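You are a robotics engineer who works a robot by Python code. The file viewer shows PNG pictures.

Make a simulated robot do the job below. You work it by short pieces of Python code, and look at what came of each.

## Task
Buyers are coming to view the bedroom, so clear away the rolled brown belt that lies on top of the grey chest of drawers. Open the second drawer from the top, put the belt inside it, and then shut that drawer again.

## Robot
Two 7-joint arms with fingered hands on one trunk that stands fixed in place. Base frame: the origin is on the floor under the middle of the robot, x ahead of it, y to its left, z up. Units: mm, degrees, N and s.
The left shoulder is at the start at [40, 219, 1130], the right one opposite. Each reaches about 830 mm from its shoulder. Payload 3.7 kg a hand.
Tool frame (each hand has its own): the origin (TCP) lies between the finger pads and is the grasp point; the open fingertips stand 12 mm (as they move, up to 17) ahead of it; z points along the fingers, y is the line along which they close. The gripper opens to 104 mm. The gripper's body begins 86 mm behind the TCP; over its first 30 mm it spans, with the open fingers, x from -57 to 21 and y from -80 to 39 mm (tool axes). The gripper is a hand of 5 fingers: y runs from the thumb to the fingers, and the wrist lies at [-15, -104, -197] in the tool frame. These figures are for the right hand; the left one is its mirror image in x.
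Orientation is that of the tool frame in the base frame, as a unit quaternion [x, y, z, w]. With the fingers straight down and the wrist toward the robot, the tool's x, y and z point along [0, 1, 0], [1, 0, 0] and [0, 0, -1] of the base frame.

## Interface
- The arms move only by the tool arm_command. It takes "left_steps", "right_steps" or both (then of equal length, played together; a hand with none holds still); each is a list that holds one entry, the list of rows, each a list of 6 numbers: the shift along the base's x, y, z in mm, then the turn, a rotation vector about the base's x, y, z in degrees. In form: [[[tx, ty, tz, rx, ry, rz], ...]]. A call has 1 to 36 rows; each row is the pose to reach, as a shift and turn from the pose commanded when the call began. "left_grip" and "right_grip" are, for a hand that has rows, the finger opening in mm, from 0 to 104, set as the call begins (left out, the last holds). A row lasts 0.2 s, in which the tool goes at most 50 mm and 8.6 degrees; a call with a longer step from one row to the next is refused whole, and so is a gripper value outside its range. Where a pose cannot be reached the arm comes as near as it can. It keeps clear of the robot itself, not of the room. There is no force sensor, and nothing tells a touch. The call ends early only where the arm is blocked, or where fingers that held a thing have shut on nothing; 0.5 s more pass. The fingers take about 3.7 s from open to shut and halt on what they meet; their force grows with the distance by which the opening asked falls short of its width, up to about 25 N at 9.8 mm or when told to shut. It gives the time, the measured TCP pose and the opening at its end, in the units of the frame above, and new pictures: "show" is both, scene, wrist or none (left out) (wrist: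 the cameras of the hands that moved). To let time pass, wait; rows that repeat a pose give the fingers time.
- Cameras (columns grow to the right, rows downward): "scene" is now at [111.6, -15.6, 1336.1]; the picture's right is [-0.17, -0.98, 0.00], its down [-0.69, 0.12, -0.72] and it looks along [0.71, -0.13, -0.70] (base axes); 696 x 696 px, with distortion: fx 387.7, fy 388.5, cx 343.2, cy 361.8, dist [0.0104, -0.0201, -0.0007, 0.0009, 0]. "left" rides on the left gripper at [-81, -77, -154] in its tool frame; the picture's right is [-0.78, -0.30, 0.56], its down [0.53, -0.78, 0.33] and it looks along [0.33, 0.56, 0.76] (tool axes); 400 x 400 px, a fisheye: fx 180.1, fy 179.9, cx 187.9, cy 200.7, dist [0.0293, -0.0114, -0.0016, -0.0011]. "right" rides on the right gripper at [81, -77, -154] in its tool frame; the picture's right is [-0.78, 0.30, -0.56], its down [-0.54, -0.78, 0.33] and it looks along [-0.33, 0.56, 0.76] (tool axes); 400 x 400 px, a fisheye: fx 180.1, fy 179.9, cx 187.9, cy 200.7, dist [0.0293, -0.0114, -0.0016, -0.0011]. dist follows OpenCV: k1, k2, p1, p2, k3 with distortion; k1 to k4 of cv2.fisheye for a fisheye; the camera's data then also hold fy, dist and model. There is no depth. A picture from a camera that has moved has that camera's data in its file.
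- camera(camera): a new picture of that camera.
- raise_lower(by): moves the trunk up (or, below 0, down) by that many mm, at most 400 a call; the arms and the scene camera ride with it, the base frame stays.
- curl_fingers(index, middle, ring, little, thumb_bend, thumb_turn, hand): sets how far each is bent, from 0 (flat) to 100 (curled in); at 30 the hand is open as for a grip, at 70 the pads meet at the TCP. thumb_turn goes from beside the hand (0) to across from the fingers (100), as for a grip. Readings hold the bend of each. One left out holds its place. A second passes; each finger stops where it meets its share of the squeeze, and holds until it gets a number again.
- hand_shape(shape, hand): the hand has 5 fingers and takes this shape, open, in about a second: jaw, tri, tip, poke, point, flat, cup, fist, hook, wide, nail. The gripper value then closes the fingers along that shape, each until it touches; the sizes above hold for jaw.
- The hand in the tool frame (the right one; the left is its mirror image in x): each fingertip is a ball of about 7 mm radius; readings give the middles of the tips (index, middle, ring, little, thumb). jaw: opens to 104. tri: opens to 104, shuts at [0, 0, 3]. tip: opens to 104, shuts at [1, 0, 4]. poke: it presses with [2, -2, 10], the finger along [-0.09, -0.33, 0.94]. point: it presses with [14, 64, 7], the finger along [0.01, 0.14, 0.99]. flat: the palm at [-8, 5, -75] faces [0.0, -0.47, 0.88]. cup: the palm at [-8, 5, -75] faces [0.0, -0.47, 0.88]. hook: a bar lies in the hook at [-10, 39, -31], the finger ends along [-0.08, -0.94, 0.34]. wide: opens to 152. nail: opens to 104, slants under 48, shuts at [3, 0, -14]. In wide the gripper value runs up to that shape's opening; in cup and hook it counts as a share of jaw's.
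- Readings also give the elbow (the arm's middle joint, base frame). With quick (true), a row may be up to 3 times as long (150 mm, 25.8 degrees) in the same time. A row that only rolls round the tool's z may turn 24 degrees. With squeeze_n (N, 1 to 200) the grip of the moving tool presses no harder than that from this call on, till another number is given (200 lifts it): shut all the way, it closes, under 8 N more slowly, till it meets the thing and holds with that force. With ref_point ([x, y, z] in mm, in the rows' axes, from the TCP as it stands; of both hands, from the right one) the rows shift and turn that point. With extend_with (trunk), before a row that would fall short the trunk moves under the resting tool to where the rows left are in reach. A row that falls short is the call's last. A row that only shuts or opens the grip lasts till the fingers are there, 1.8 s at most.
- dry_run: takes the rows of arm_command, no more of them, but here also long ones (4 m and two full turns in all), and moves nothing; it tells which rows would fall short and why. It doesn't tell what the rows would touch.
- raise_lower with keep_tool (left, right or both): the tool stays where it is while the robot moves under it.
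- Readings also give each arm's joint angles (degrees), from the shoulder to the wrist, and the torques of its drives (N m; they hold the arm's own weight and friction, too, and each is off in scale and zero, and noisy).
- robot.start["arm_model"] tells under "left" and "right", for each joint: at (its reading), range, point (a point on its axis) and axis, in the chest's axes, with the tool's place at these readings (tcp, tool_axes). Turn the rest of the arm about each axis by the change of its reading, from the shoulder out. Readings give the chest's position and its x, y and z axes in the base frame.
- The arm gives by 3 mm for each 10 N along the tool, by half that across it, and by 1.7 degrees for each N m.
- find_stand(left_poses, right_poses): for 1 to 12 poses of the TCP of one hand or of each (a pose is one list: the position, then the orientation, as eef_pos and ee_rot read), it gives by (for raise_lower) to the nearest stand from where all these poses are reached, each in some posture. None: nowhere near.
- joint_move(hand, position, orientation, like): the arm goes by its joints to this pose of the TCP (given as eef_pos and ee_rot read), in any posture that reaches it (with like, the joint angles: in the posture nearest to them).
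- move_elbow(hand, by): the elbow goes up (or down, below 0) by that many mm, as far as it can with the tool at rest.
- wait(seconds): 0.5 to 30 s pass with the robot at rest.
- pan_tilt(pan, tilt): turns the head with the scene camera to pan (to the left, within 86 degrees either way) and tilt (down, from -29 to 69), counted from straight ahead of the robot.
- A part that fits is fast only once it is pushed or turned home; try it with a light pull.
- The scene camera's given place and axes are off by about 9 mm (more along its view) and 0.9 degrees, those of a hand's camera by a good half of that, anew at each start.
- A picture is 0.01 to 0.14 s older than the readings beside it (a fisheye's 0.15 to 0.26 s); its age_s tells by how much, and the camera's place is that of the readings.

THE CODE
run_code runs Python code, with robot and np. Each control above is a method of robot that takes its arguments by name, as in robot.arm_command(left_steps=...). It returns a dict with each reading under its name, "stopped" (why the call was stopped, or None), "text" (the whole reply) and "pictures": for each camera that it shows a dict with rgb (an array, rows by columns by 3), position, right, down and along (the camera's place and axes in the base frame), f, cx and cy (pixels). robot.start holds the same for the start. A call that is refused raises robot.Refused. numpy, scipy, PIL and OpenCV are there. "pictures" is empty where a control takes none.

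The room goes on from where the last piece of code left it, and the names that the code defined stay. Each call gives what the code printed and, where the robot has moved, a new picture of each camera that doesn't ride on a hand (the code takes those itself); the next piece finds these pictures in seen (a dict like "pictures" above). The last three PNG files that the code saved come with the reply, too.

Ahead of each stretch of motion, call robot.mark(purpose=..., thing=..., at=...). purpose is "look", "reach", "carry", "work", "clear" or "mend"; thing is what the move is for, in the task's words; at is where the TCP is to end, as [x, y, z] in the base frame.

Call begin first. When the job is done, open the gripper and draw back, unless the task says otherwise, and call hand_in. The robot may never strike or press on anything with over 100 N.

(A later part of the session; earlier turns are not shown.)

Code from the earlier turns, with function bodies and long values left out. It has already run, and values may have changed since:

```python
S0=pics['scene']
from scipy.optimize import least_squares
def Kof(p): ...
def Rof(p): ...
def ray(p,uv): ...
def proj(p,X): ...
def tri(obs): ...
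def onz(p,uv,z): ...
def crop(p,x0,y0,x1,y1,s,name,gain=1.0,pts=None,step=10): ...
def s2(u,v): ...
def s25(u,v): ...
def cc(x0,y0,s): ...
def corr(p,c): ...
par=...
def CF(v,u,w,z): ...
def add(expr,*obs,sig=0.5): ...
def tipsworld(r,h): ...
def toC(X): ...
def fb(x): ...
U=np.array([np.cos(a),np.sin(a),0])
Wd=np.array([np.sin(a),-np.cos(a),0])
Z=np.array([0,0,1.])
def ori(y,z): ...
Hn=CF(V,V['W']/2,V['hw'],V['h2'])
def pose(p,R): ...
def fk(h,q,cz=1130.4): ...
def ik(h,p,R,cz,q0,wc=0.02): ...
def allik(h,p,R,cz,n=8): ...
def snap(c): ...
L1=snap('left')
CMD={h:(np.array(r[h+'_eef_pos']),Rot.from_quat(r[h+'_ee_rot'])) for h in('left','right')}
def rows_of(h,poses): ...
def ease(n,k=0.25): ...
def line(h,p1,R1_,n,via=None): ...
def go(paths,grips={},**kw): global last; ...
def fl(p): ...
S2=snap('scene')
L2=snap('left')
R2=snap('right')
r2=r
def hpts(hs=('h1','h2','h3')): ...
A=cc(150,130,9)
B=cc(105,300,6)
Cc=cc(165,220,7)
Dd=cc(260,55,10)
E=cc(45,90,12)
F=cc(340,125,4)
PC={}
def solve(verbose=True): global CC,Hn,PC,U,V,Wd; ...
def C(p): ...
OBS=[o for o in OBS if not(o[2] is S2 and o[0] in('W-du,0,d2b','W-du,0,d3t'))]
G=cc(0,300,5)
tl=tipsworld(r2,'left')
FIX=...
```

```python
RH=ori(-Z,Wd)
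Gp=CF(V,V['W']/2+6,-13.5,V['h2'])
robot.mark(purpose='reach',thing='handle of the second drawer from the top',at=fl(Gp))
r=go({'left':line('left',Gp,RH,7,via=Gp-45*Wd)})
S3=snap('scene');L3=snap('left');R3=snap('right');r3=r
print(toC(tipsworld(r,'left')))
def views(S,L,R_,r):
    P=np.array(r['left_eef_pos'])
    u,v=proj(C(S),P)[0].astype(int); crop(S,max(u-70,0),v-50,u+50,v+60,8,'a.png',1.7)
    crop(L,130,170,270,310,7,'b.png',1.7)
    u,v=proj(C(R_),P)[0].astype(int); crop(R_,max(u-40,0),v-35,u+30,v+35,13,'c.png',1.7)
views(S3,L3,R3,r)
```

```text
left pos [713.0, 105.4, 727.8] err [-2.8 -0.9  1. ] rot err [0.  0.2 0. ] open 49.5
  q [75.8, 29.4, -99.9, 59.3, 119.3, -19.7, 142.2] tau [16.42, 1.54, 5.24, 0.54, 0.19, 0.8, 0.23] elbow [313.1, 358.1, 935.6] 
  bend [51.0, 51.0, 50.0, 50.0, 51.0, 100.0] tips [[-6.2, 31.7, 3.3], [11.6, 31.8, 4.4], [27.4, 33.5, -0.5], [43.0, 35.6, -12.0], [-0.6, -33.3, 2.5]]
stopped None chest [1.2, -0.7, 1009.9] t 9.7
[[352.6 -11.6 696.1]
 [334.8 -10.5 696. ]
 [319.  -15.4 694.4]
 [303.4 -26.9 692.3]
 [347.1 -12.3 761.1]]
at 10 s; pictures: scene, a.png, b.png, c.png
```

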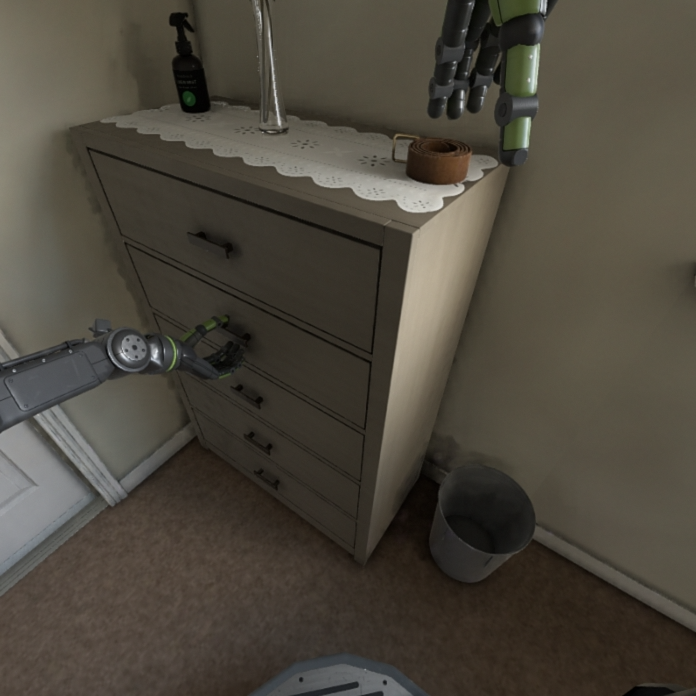

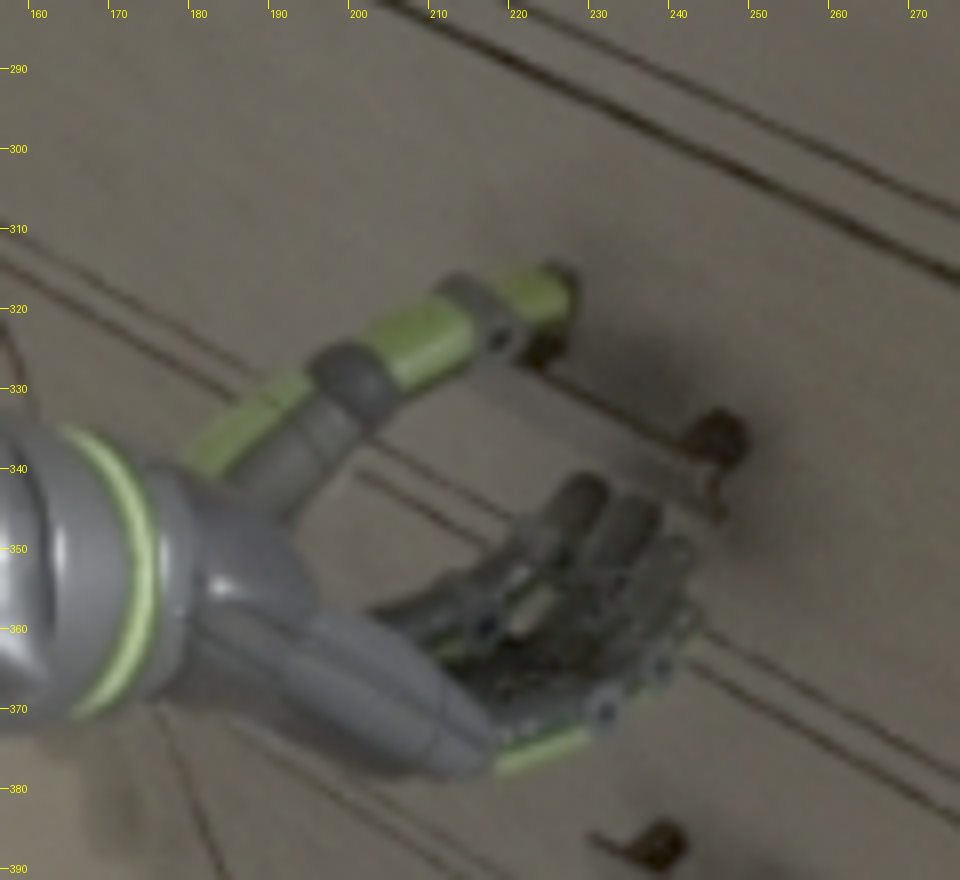

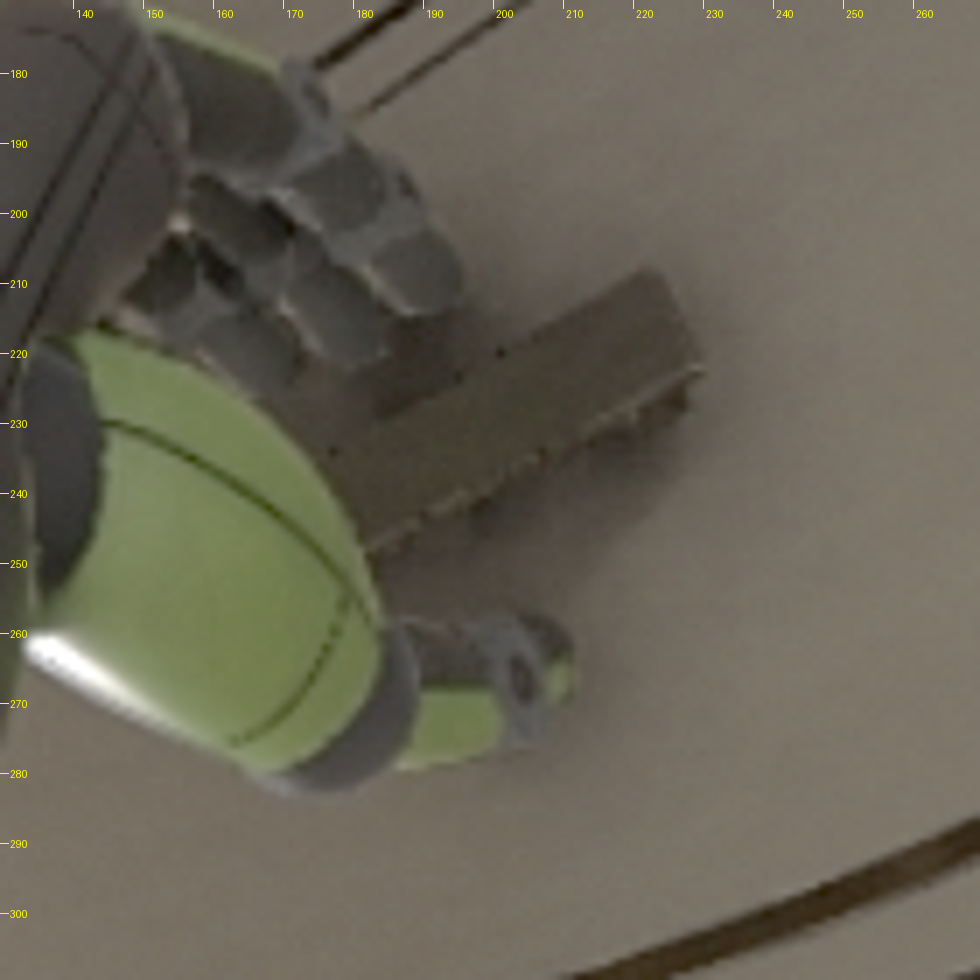

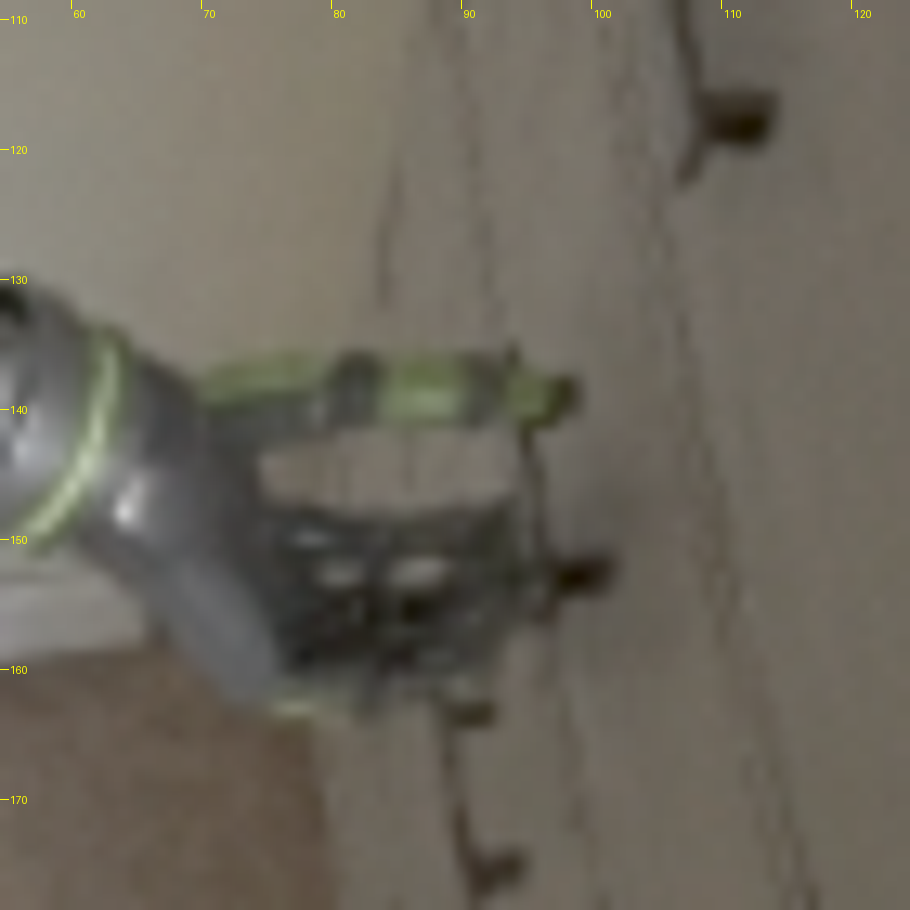

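```python
B3=cc(130,170,7)
print(proj(C(L3),[CF(V,V['W']/2+V['hl'],V['hf'],V['h2']+b*V['hh']) for b in(-1,1)]),B3(651,266),B3(703,364))
print(toC(tri([(C(L3),B3(651,266)),(C(L2),A(878,781)),(C(S2),Cc(341,758))])[0]))
print(toC(tri([(C(L3),B3(703,364)),(C(L2),A(931,877)),(C(S2),Cc(334,716))])[0]))
print(toC(tri([(C(L3),B3(703,364)),(C(L2),A(931,877))])[0]),toC(tri([(C(L3),B3(651,266)),(C(L2),A(878,781))])[0]))
pts=[CF(V,u,0,V[k]) for k in('d1b','d2t','d2b','d3t') for u in np.linspace(V['du'],V['W']-V['du'],21)]
crop(L3,0,0,400,400,3,'a.png',1.7,pts=proj(C(L3),np.r_[pts,hpts()]),step=50)
```

```text
[[221.1 208.5]
 [227.9 223.3]] (222.5, 207.5) (229.92857142857144, 221.5)
[389.2 -16.5 718.7]
[389.1 -14.9 735. ]
[388.1  -9.5 732.9] [387.6 -10.5 715. ]
at 10 s; pictures: a.png
```

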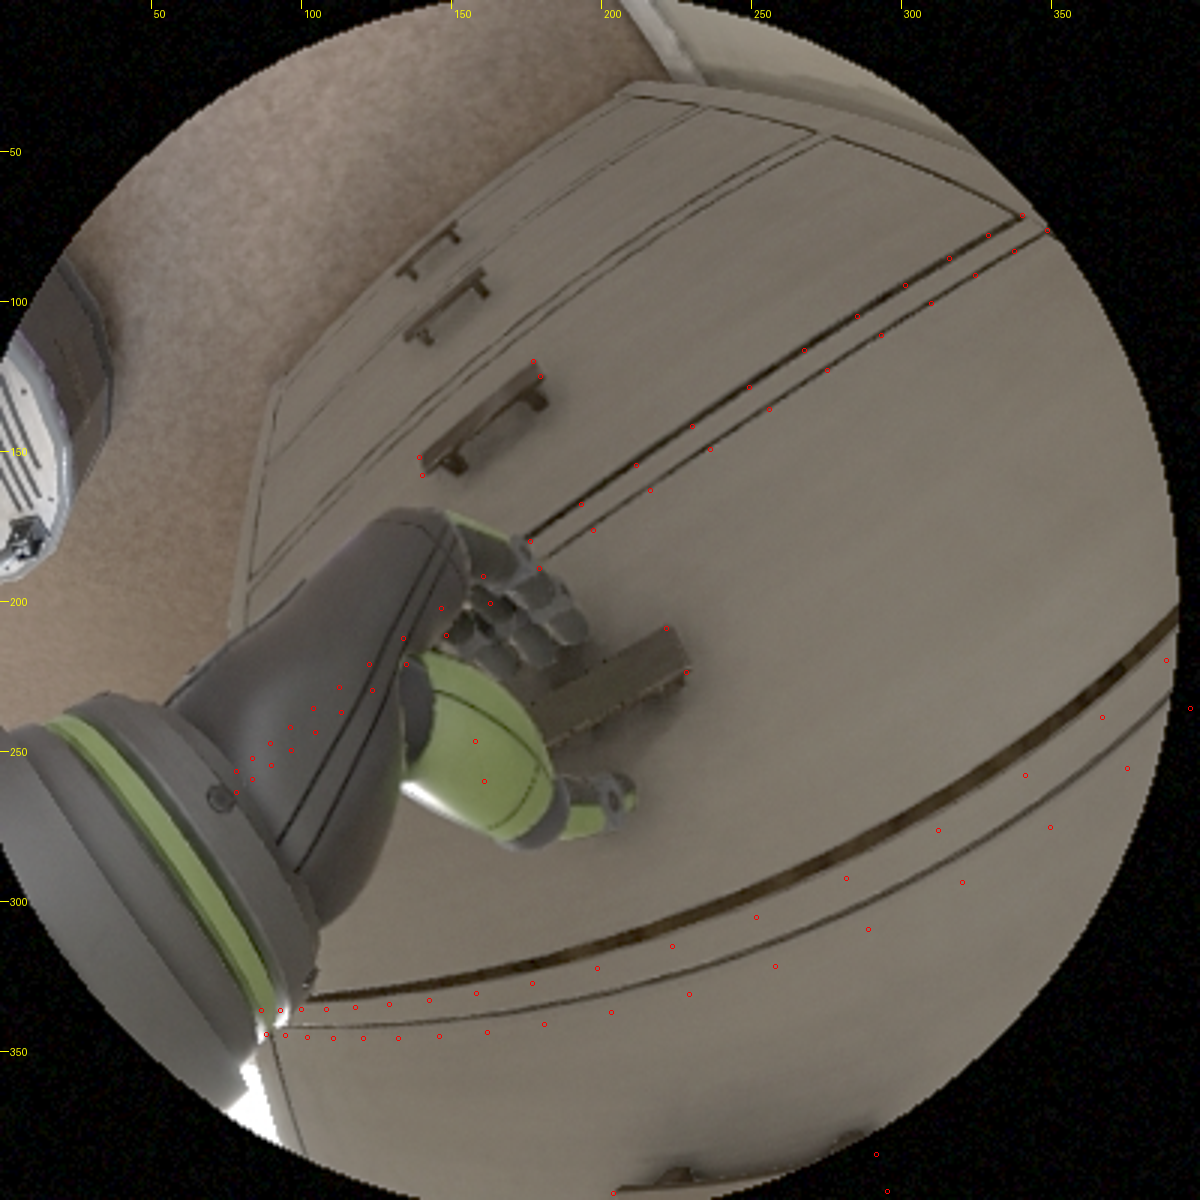

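```python
from scipy.ndimage import map_coordinates
def darkpt(p,X,dX,rng_=9):
    g=p['rgb'].astype(float).mean(2); ts=np.linspace(-rng_,rng_,91)
    uv=proj(C(p),[X+t*dX for t in ts]); val=map_coordinates(g,[uv[:,1],uv[:,0]],order=1)
    w=np.clip(np.percentile(val,80)-val-0.3*(np.percentile(val,80)-val.min()),0,None); t=(w*ts).sum()/w.sum()
    return proj(C(p),X+t*dX)[0],t
LINES=[]
for nm,p,spec in [('L3',L3,{'d1b':(150,300,450,560),'d2t':(150,300,450,560),'d2b':(380,480,600),'d3t':(380,480,600)}),
               ('L2',L2,{'d1b':(150,300,450,600),'d2t':(150,300,450,600),'d2b':(380,480,600),'d3t':(380,480,600)}),
               ('S2',S2,{'d1t':(100,340,600),'d1b':(100,340,600),'d2t':(100,340,600),'d2b':(100,340,620),'d3t':(100,340,620)}),
               ('S0',S0,{'d1t':(100,340,600),'d1b':(100,340,600),'d2t':(100,340,600),'d2b':(100,340,600),'d3t':(100,340,600)})]:
    for k,us in spec.items():
        out=[]
        for u in us:
            off=-4 if (nm[0]=='L' and k in('d1b','d2t')) else 0
            uv,t=darkpt(p,CF(V,u,0,V[k]+off),Z); out.append(t+off)
            key=f'u_{nm}_{k}_{u}'; par[key]=u; add(f'{key},0,{k}',(p,uv),sig=.5)
        print(nm,k,np.array(out))
F3=cc(0,0,3)
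add('W/2+hl,hf,h2-hh',(L3,B3(651,266)));add('W/2+hl,hf,h2+hh',(L3,B3(703,364)))
add('W-du,0,d3t',(L3,F3(1022,217)),sig=.8);add('W-du,0,d3b',(L3,F3(831,137)),sig=.8);add('W-du,0,d4t',(L3,F3(817,132)),sig=.8)
add('W/2+ps,pw,h3',(L3,F3(536,400)),sig=1);add('W/2-ps,pw,h3',(L3,F3(454,464)),sig=1)
add('W/2+ps,pw,h4',(L3,F3(481,290)),sig=1);add('W/2-ps,pw,h4',(L3,F3(426,339)),sig=1)
L2n=dict(L2); FIX=[(X,L2n if p is L2 else (dict(S0) if p is S0 else p),uv,s_) for X,p,uv,s_ in FIX]
solve(False)
print({k:round(float(v),1) for k,v in V.items() if not k.startswith('u_')}); print(CC,[np.round(v,2).tolist() for v in PC.values()])
def truepose(p,r,h):
    a=corr(p,CC[p['cam']]); b=C(p); dR=Rof(b)@Rof(a).T
    return lambda X:(np.array(X)-a['position'])@dR.T+b['position']
T=truepose(L3,r3,'left'); print(Hn,toC(Hn),toC(r3['left_eef_pos']),toC(T(r3['left_eef_pos']))); print(toC(T(tipsworld(r3,'left'))))
```

```text
code16:6: RuntimeWarning: invalid value encountered in scalar divide
  w=np.clip(np.percentile(val,80)-val-0.3*(np.percentile(val,80)-val.min()),0,None); t=(w*ts).sum()/w.sum()
L3 d1b [-6.6 -7.4 -8.3  nan]
L3 d2t [-6.9 -7.1 -7.9  nan]
L3 d2b [-2.7 -1.7 -0.7]
L3 d3t [-2.7 -1.5 -0.2]
L2 d1b [-5.  -5.4 -6.2  nan]
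L2 d2t [-5.1 -5.5 -6.1 -4.4]
L2 d2b [-4.3 -3.4 -2.4]
L2 d3t [-4.9 -3.7 -2.3]
S2 d1t [-1.3 -1.6 -1.8]
S2 d1b [-0.5 -0.3  0.2]
S2 d2t [-0.3 -0.   0.3]
S2 d2b [-1.5  0.3  0.1]
S2 d3t [-1.8 -0.6 -0. ]
S0 d1t [-0.7 -0.6 -0.8]
S0 d1b [-0.2 -0.1  0.3]
S0 d2t [0.1 0.3 0.8]
S0 d2b [-1.2  0.2  2.5]
S0 d3t [-1.6 -0.1  0.5]
Traceback (most recent call last):
  File "code16", line 26, in <module>
    solve(False)
    ~~~~~^^^^^^^
  File "code12", line 63, in solve
    s=least_squares(f,np.r_[[V.get(k,par[k]) for k in keys],CC['s'],CC['l'],CC['r'],np.zeros(6*len(ids))],loss='soft_l1',f_scale=1.5)
ValueError: Residuals are not finite in the initial point.
at 10 s; pictures: none, as the robot has not moved
```

```python
OBS=[o for o in OBS if np.all(np.isfinite(o[3]))]
solve(True)
T=truepose(L3,r3,'left'); print(Hn,toC(Hn),toC(r3['left_eef_pos']),toC(T(r3['left_eef_pos']))); print(toC(T(tipsworld(r3,'left'))))
```

```text
W,0,H s [2.  0.2]
   0,D,H s [-2.   0.5]
   W-du,0,d1t s [1.3 0.4]
   W-du,0,d1b s [1.4 1.3]
   W/2-hl,hw,h2-hh s [-0.4 -1.3]
   W,0,H l [1.  1.2]
   du,0,d1t r [-0.3  1.8]
   W/2+hl,hw,h2+hh r [-0.3 -1. ]
   W/2-hl,hf,h1+hh l [-0.2 -1.2]
   W-du,0,d2b l [-1.4  0.3]
   W-du,0,d3t l [-1.3  0.2]
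   u_L2_d1b_450,0,d1b l [0.5 1.1]
   u_L2_d2t_450,0,d2t l [0.4 1. ]
   du,0,d2t s [0.2 0.9]
   W-du,0,d3b s [-0.2 -2. ]
   W-du,0,d4t s [-0.2 -1.4]
   W-du,0,d2b s [1.3 0.8]
   W-du,0,d3t s [0.9 0.9]
   W-du,0,d3t l [-2.2  0.4]
  fix s [ 0.7 -0.7]
  fix s [-0.2 -0.1]
  fix s [0.6 1.2]
  fix s [-2.3 -0.4]
  fix l [-0.1  0.1]
  fix l [-0.3  0.3]
  fix l [ 0.1 -0.8]
  fix s [-0.2 -0.5]
  fix s [ 0.4 -0.3]
  fix s [-0.8  0.1]
  fix s [-0.4 -0.1]
  fix r [-0.1 -0. ]
cost 138.96522160074153
{'ox': (483.0, 1.3), 'oy': (-153.9, 1.0), 'yaw': (45.6, 0.2), 'H': (1026.2, 1.0), 'W': (687.7, 2.1), 'D': (341.7, 2.8), 'f1u': (158.8, 0.9), 'fw': (176.8, 1.0), 'f2u': (291.6, 1.2), 'f3u': (423.5, 1.6), 'f4u': (555.0, 2.0), 'g1u': (26.1, 0.7), 'g1w': (73.0, 0.8), 'g2u': (93.0, 0.9), 'g2w': (74.2, 0.9), 'g3u': (24.1, 1.3), 'g3w': (277.1, 2.3), 'gu': (602.2, 5.3), 'gw': (201.5, 3.9), 'gz': (1049.4, 2.6), 'du': (35.3, 0.7), 'd1t': (998.1, 1.0), 'd1b': (829.1, 1.0), 'd2t': (811.0, 1.0), 'd2b': (645.8, 1.3), 'd3t': (628.5, 1.4), 'ps': (31.9, 0.5), 'pw': (-3.4, 0.6), 'hw': (-17.3, 0.5), 'hl': (45.1, 0.3), 'hh': (8.8, 0.2), 'h1': (912.8, 1.0), 'h2': (726.4, 1.1), 'h3': (541.5, 1.7), 'h4': (353.7, 5.5), 'zb': (19.7, 10.6), 'b1u': (133.1, 1.2), 'b1w': (189.5, 2.0), 'b1z': (1062.6, 1.4), 'b2z': (1029.7, 1.5), 'd3b': (467.9, 2.3), 'd4t': (450.1, 2.6), 'hf': (-18.0, 1.0), 'u_L3_d1b_150': (143.4, 2.5), 'u_L3_d1b_300': (296.3, 1.4), 'u_L3_d1b_450': (450.4, 1.4), 'u_L3_d1b_560': (628.9, 0.0), 'u_L3_d2t_150': (143.2, 2.5), 'u_L3_d2t_300': (296.3, 1.4), 'u_L3_d2t_450': (450.4, 1.4), 'u_L3_d2t_560': (470.7, 0.0), 'u_L3_d2b_380': (378.6, 1.4), 'u_L3_d2b_480': (481.3, 1.6), 'u_L3_d2b_600': (605.7, 2.1), 'u_L3_d3t_380': (378.6, 1.4), 'u_L3_d3t_480': (481.3, 1.6), 'u_L3_d3t_600': (605.8, 2.1), 'u_L2_d1b_150': (149.9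, 1.8), 'u_L2_d1b_300': (300.1, 1.4), 'u_L2_d1b_450': (450.7, 1.6), 'u_L2_d1b_600': (451.7, 0.0), 'u_L2_d2t_150': (150.0, 1.8), 'u_L2_d2t_300': (300.1, 1.4), 'u_L2_d2t_450': (450.7, 1.6), 'u_L2_d2t_600': (601.8, 1.9), 'u_L2_d2b_380': (380.5, 1.5), 'u_L2_d2b_480': (481.0, 1.6), 'u_L2_d2b_600': (602.0, 2.0), 'u_L2_d3t_380': (380.5, 1.6), 'u_L2_d3t_480': (480.9, 1.6), 'u_L2_d3t_600': (602.1, 2.1), 'u_S2_d1t_100': (100.9, 1.0), 'u_S2_d1t_340': (342.7, 1.7), 'u_S2_d1t_600': (604.5, 2.7), 'u_S2_d1b_100': (101.2, 1.1), 'u_S2_d1b_340': (343.5, 1.7), 'u_S2_d1b_600': (606.5, 2.6), 'u_S2_d2t_100': (101.2, 1.2), 'u_S2_d2t_340': (343.7, 1.7), 'u_S2_d2t_600': (606.6, 2.6), 'u_S2_d2b_100': (100.2, 1.4), 'u_S2_d2b_340': (342.6, 1.7), 'u_S2_d2b_620': (624.5, 2.5), 'u_S2_d3t_100': (100.1, 1.4), 'u_S2_d3t_340': (342.0, 1.7), 'u_S2_d3t_620': (624.4, 2.5), 'u_S0_d1t_100': (101.0, 1.1), 'u_S0_d1t_340': (342.6, 1.6), 'u_S0_d1t_600': (603.6, 2.4), 'u_S0_d1b_100': (101.0, 1.2), 'u_S0_d1b_340': (342.7, 1.7), 'u_S0_d1b_600': (604.6, 2.4), 'u_S0_d2t_100': (101.0, 1.2), 'u_S0_d2t_340': (343.0, 1.7), 'u_S0_d2t_600': (605.1, 2.4), 'u_S0_d2b_100': (99.7, 1.4), 'u_S0_d2b_340': (341.4, 1.8), 'u_S0_d2b_600': (604.4, 2.5), 'u_S0_d3t_100': (99.6, 1.5), 'u_S0_d3t_340': (341.3, 1.8), 'u_S0_d3t_600': (602.8, 2.5)}
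{'s': [-3.09, 4.16, -5.8, -0.06, 0.35, -1.17], 'l': [-4.81, -2.61, -3.82, -0.12, -0.15, -0.65], 'r': [2.78, 1.24, 4.36, 0.15, 0.06, -0.04]}
[[-0.92, -0.7, 0.11, -0.09, 0.07, -0.03], [0.06, 0.53, 0.48, -0.0, 0.05, -0.05], [-0.01, 0.28, 0.42, -0.02, -0.02, -0.07], [1.25, -0.6, 0.97, -0.04, -0.13, 0.07], [0.68, 0.9, -0.4, 0.1, -0.06, -0.02], [-0.48, -0.62, -0.12, 0.03, -0.01, -0.06], [0.4, -0.09, -0.09, 0.04, 0.02, 0.06], [-0.79, 0.74, -2.97, -0.02, 0.07, -0.02]]
Traceback (most recent call last):
  File "code17", line 4, in <module>
    T=truepose(L3,r3,'left'); print(Hn,toC(Hn),toC(r3['left_eef_pos']),toC(T(r3['left_eef_pos']))); print(toC(T(tipsworld(r3,'left'))))
      ^^^^^^^^
NameError: name 'truepose' is not defined
at 10 s; pictures: none, as the robot has not moved
```

```python
Gp2=CMD['left'][0]+4.5*Wd-2*Z
robot.mark(purpose='reach',thing='handle of the second drawer from the top',at=fl(Gp2))
p0=CMD['left'][0]
r=go({'left':[(p0+(Gp2-p0)*t,RH) for t in (.35,.65,.85,.95,1,1,1,1)]},{'left':0})
S4=snap('scene');L4=snap('left');R4=snap('right');r4=r
print(toC(r['left_eef_pos']),toC(tipsworld(r,'left')))
views(S4,L4,R4,r)
```

```text
left pos [718.2, 102.7, 724.3] err [-0.8 -0.5 -0.5] rot err [ 0.5 -0.2 -0.6] open 8.8
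  q [75.1, 28.2, -98.5, 57.3, 119.6, -20.7, 140.1] tau [15.48, 1.73, 5.56, 0.5, 0.84, 0.33, 0.58] elbow [318.7, 353.7, 933.5] 
  bend [68.0, 69.0, 66.0, 69.0, 66.0, 100.0] tips [[-7.2, 9.2, 4.2], [11.4, 8.4, 2.0], [26.9, 12.4, -0.4], [43.0, 9.7, -11.3], [-0.2, -12.5, 1.9]]
stopped None chest [3.2, -1.8, 1009.8] t 11.8
[347.9 -11.3 724.3] [[355.2  -7.  715.2]
 [336.6  -9.4 715.8]
 [321.2 -11.9 711.7]
 [305.1 -23.  714.3]
 [348.   -9.4 736.8]]
at 12 s; pictures: scene, a.png, b.png, c.png
```

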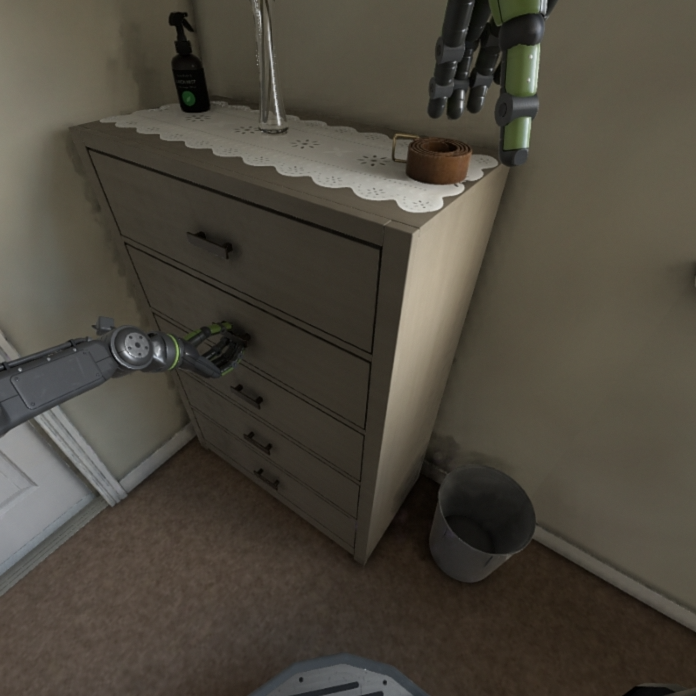

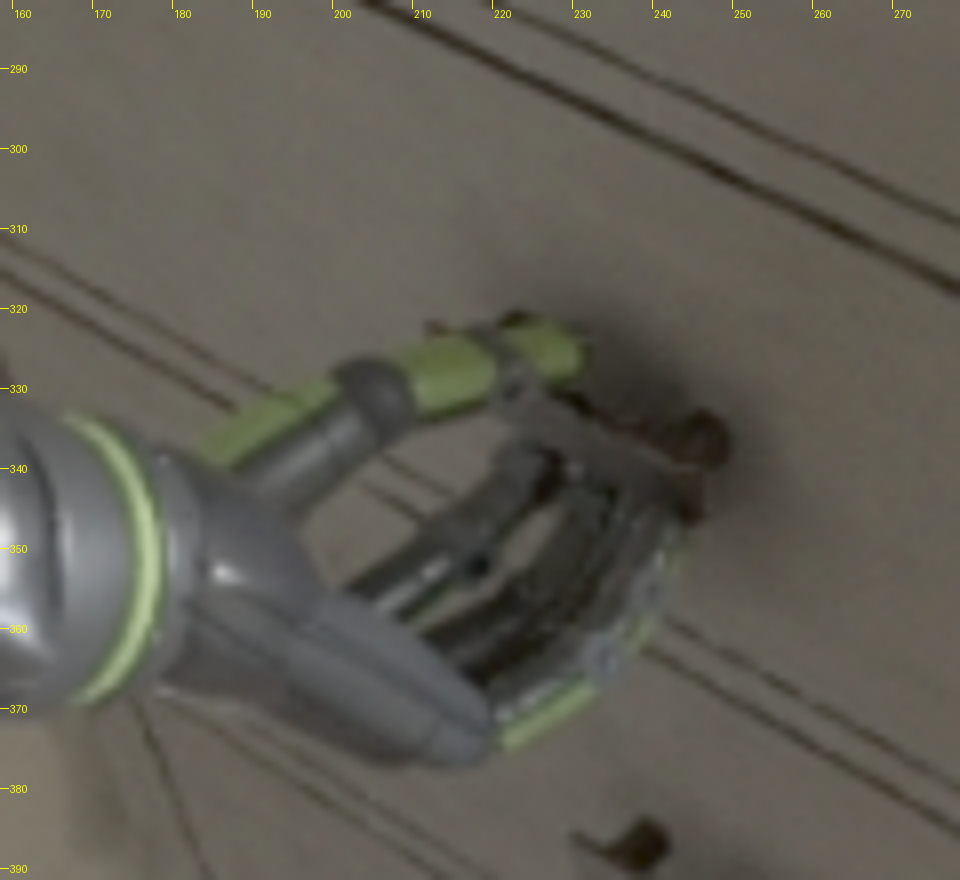

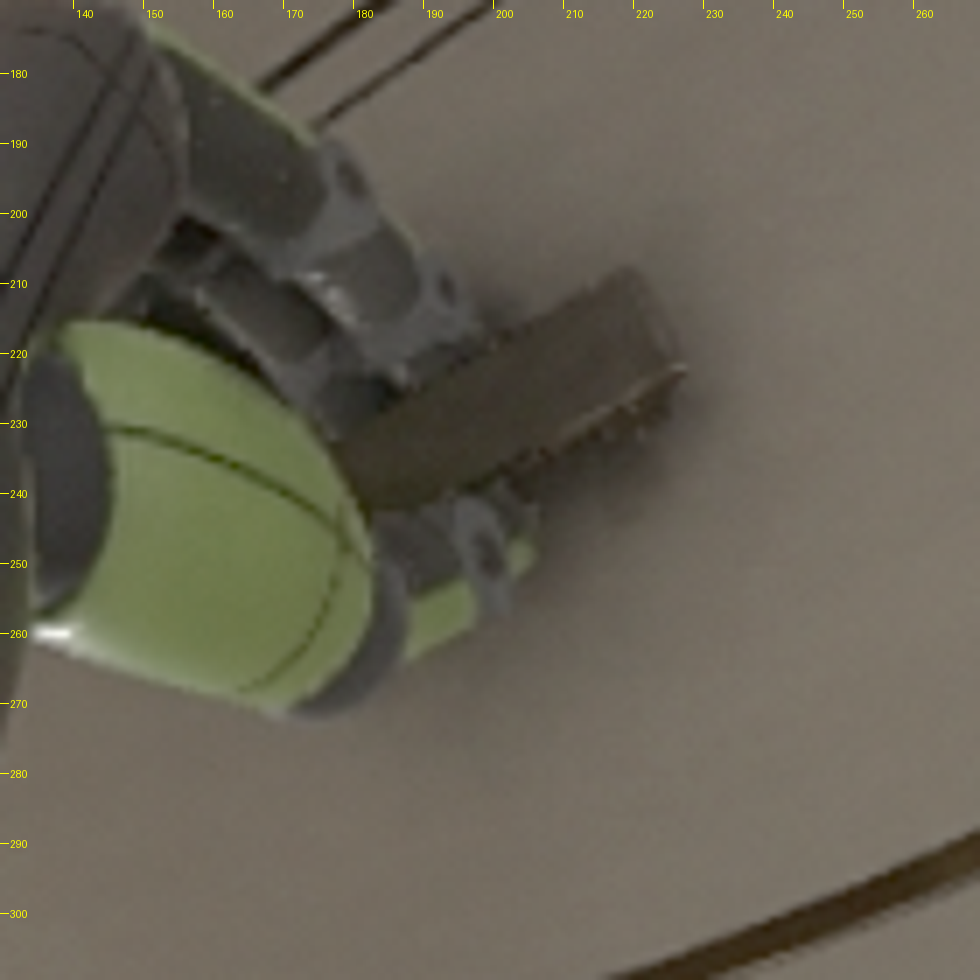

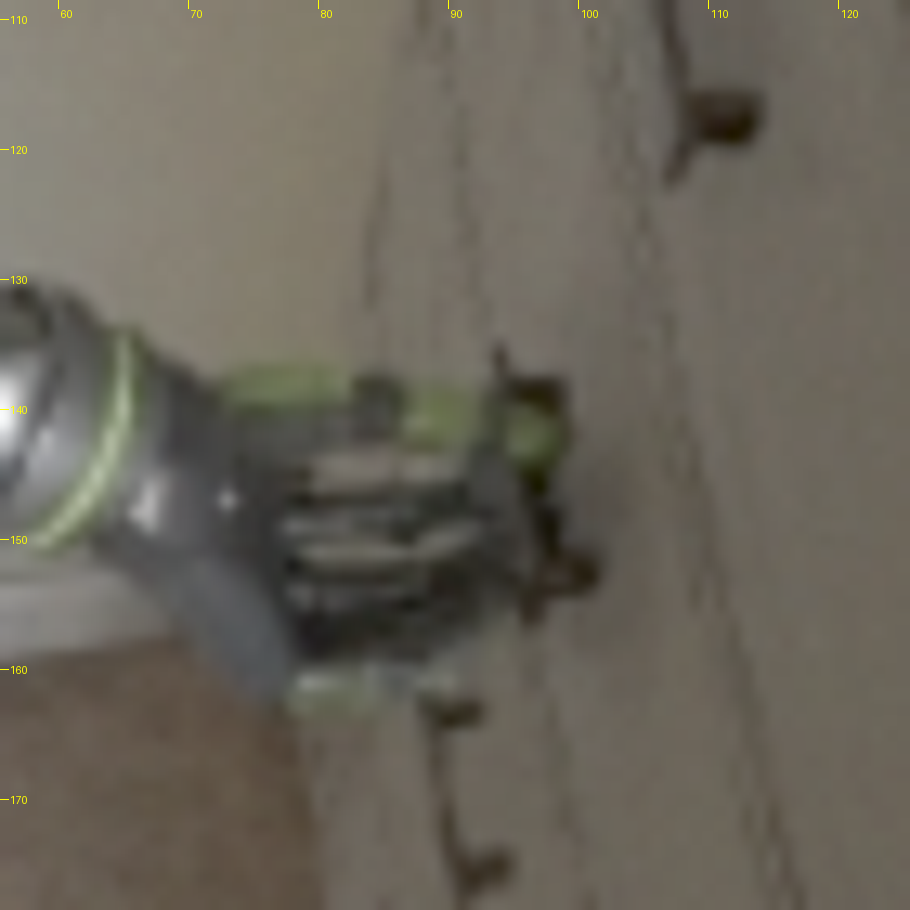

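```python
Op=Gp2-180*Wd
path=line('left',Op,RH,16)
print(robot.dry_run(left_steps=[rows_of('left',path)])['text'])
robot.mark(purpose='work',thing='second drawer from the top',at=fl(Op))
r=go({'left':path})
S5=snap('scene');L5=snap('left');R5=snap('right');r5=r
print(toC(r['left_eef_pos']))
crop(S5,0,100,520,560,2,'a.png',1.5,step=50)
crop(L5,0,0,400,400,3,'b.png',1.5,step=50)
crop(R5,0,0,300,300,4,'c.png',1.5,step=50)
```

```text
every row is in reach
left fingertips at the last pose, as now bent (base frame): [[596.0, 232.0, 714.0], [583.0, 220.0, 715.0], [570.0, 210.0, 711.0], [550.0, 207.0, 714.0], [591.0, 229.0, 736.0]]
left pos [589.8, 228.6, 725.2] err [-0.5 -0.4  0.4] rot err [ 0.7 -0.5 -0.4] open 7.3
  q [75.1, 60.1, -103.2, 90.9, 117.1, -14.3, 137.7] tau [10.47, 3.27, 6.12, 2.14, 0.82, 0.15, 0.55] elbow [209.0, 486.1, 962.0] 
  bend [68.0, 69.0, 66.0, 69.0, 66.0, 100.0] tips [[-7.2, 9.2, 4.2], [10.1, 9.3, 3.1], [26.9, 12.4, -0.4], [42.1, 10.3, -12.4], [-0.7, -12.6, 2.8]]
stopped None chest [1.4, 0.2, 1010.2] t 15.3
[ 348.2 -191.1  725.2]
at 15 s; pictures: scene, a.png, b.png, c.png
```

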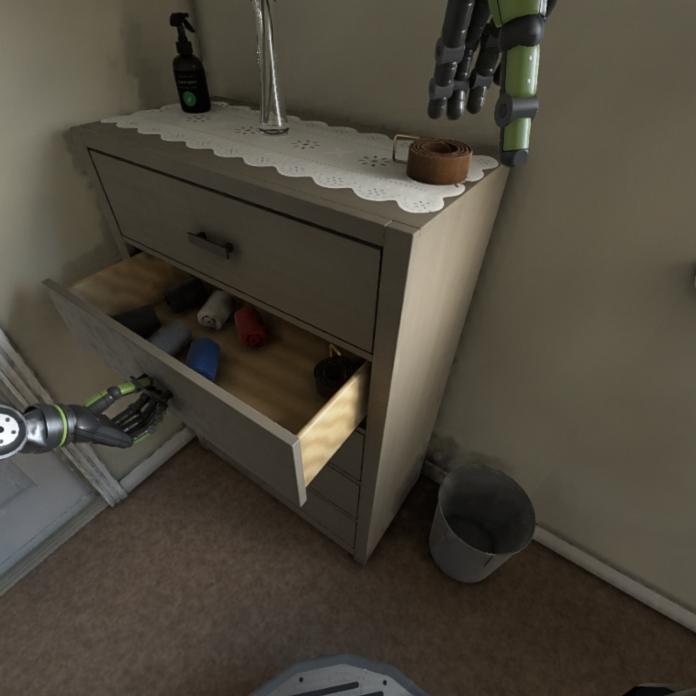

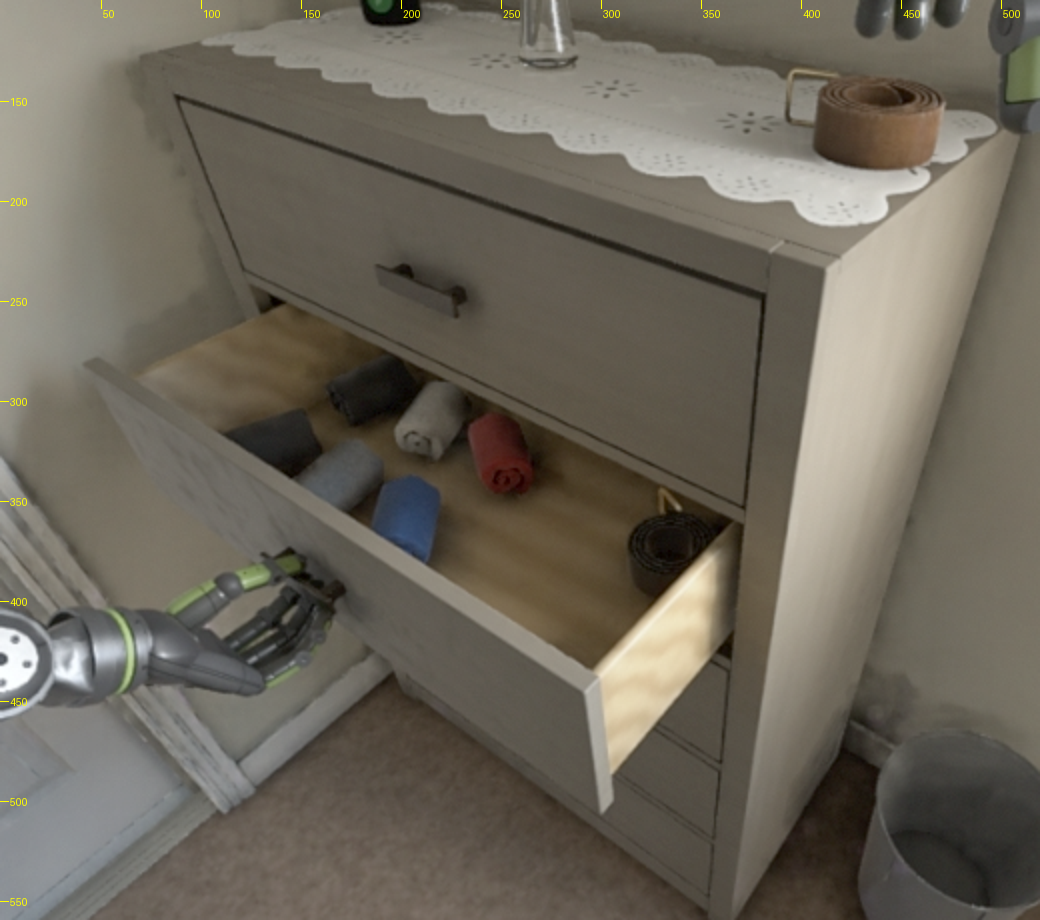

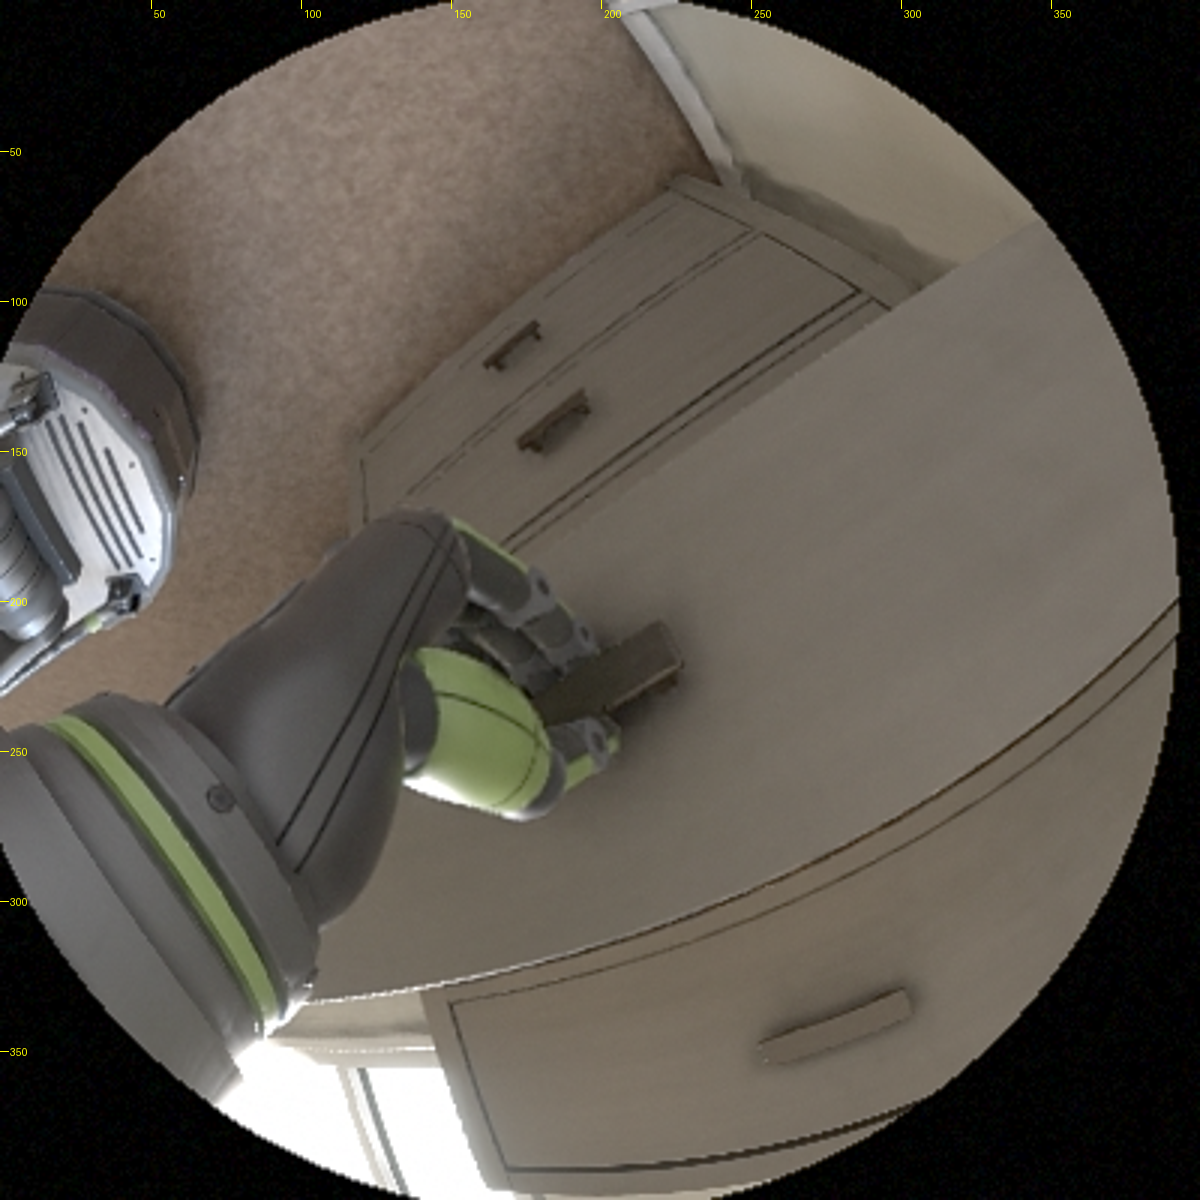

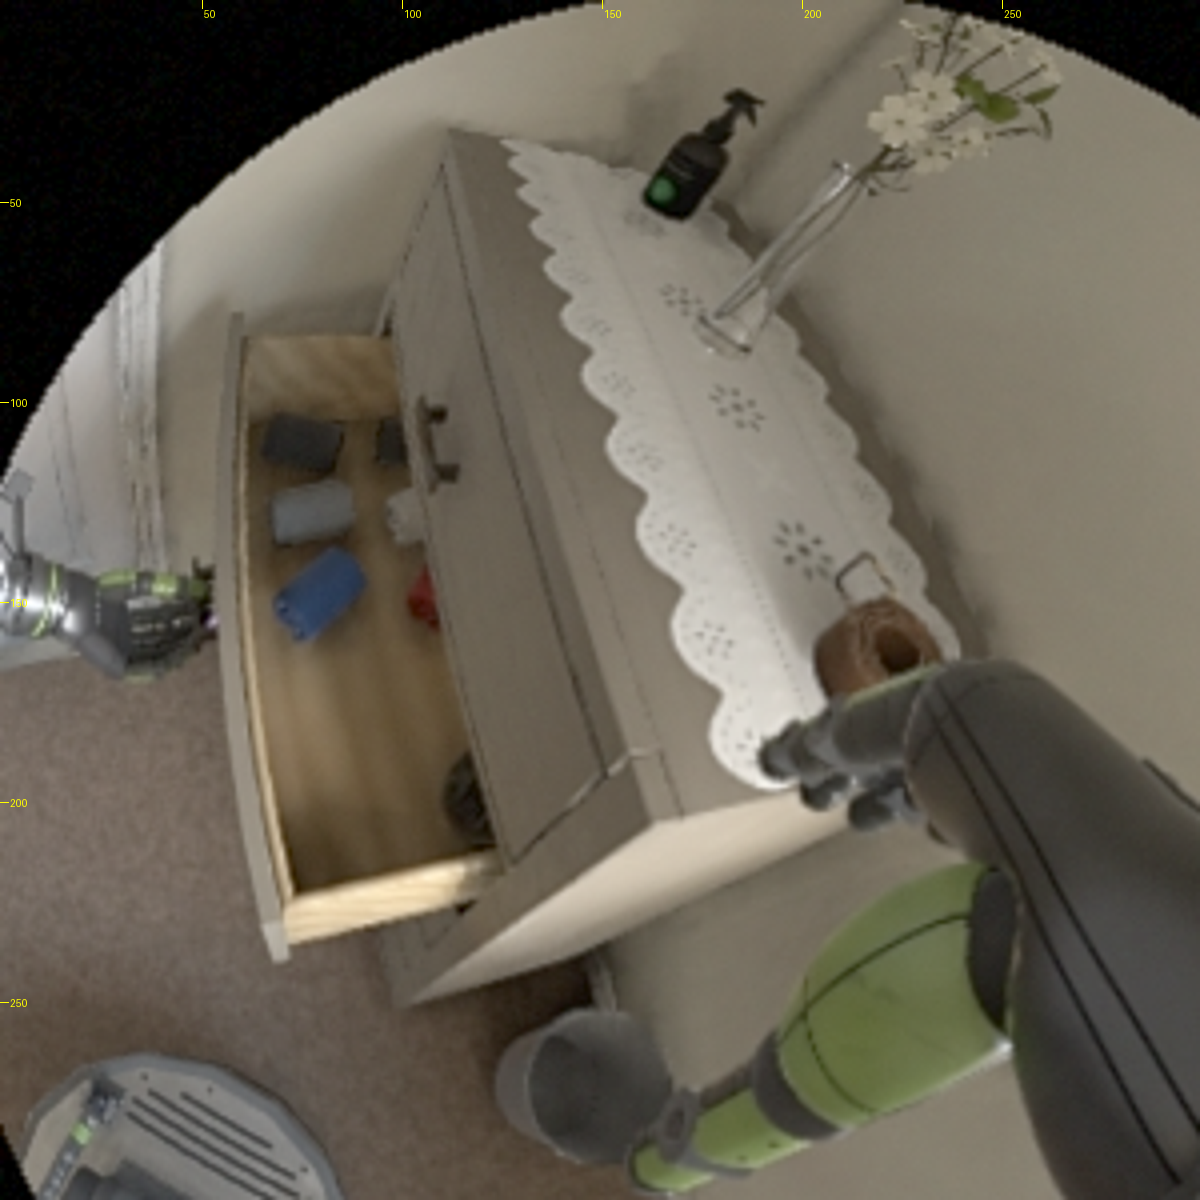

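```python
crop(S5,100,265,380,450,5,'a.png',1.8)
crop(R5,45,70,135,245,8,'b.png',1.8)
crop(R5,190,125,250,185,16,'c.png',1.5)
```

```text
at 15 s; pictures: a.png, b.png, c.png
```

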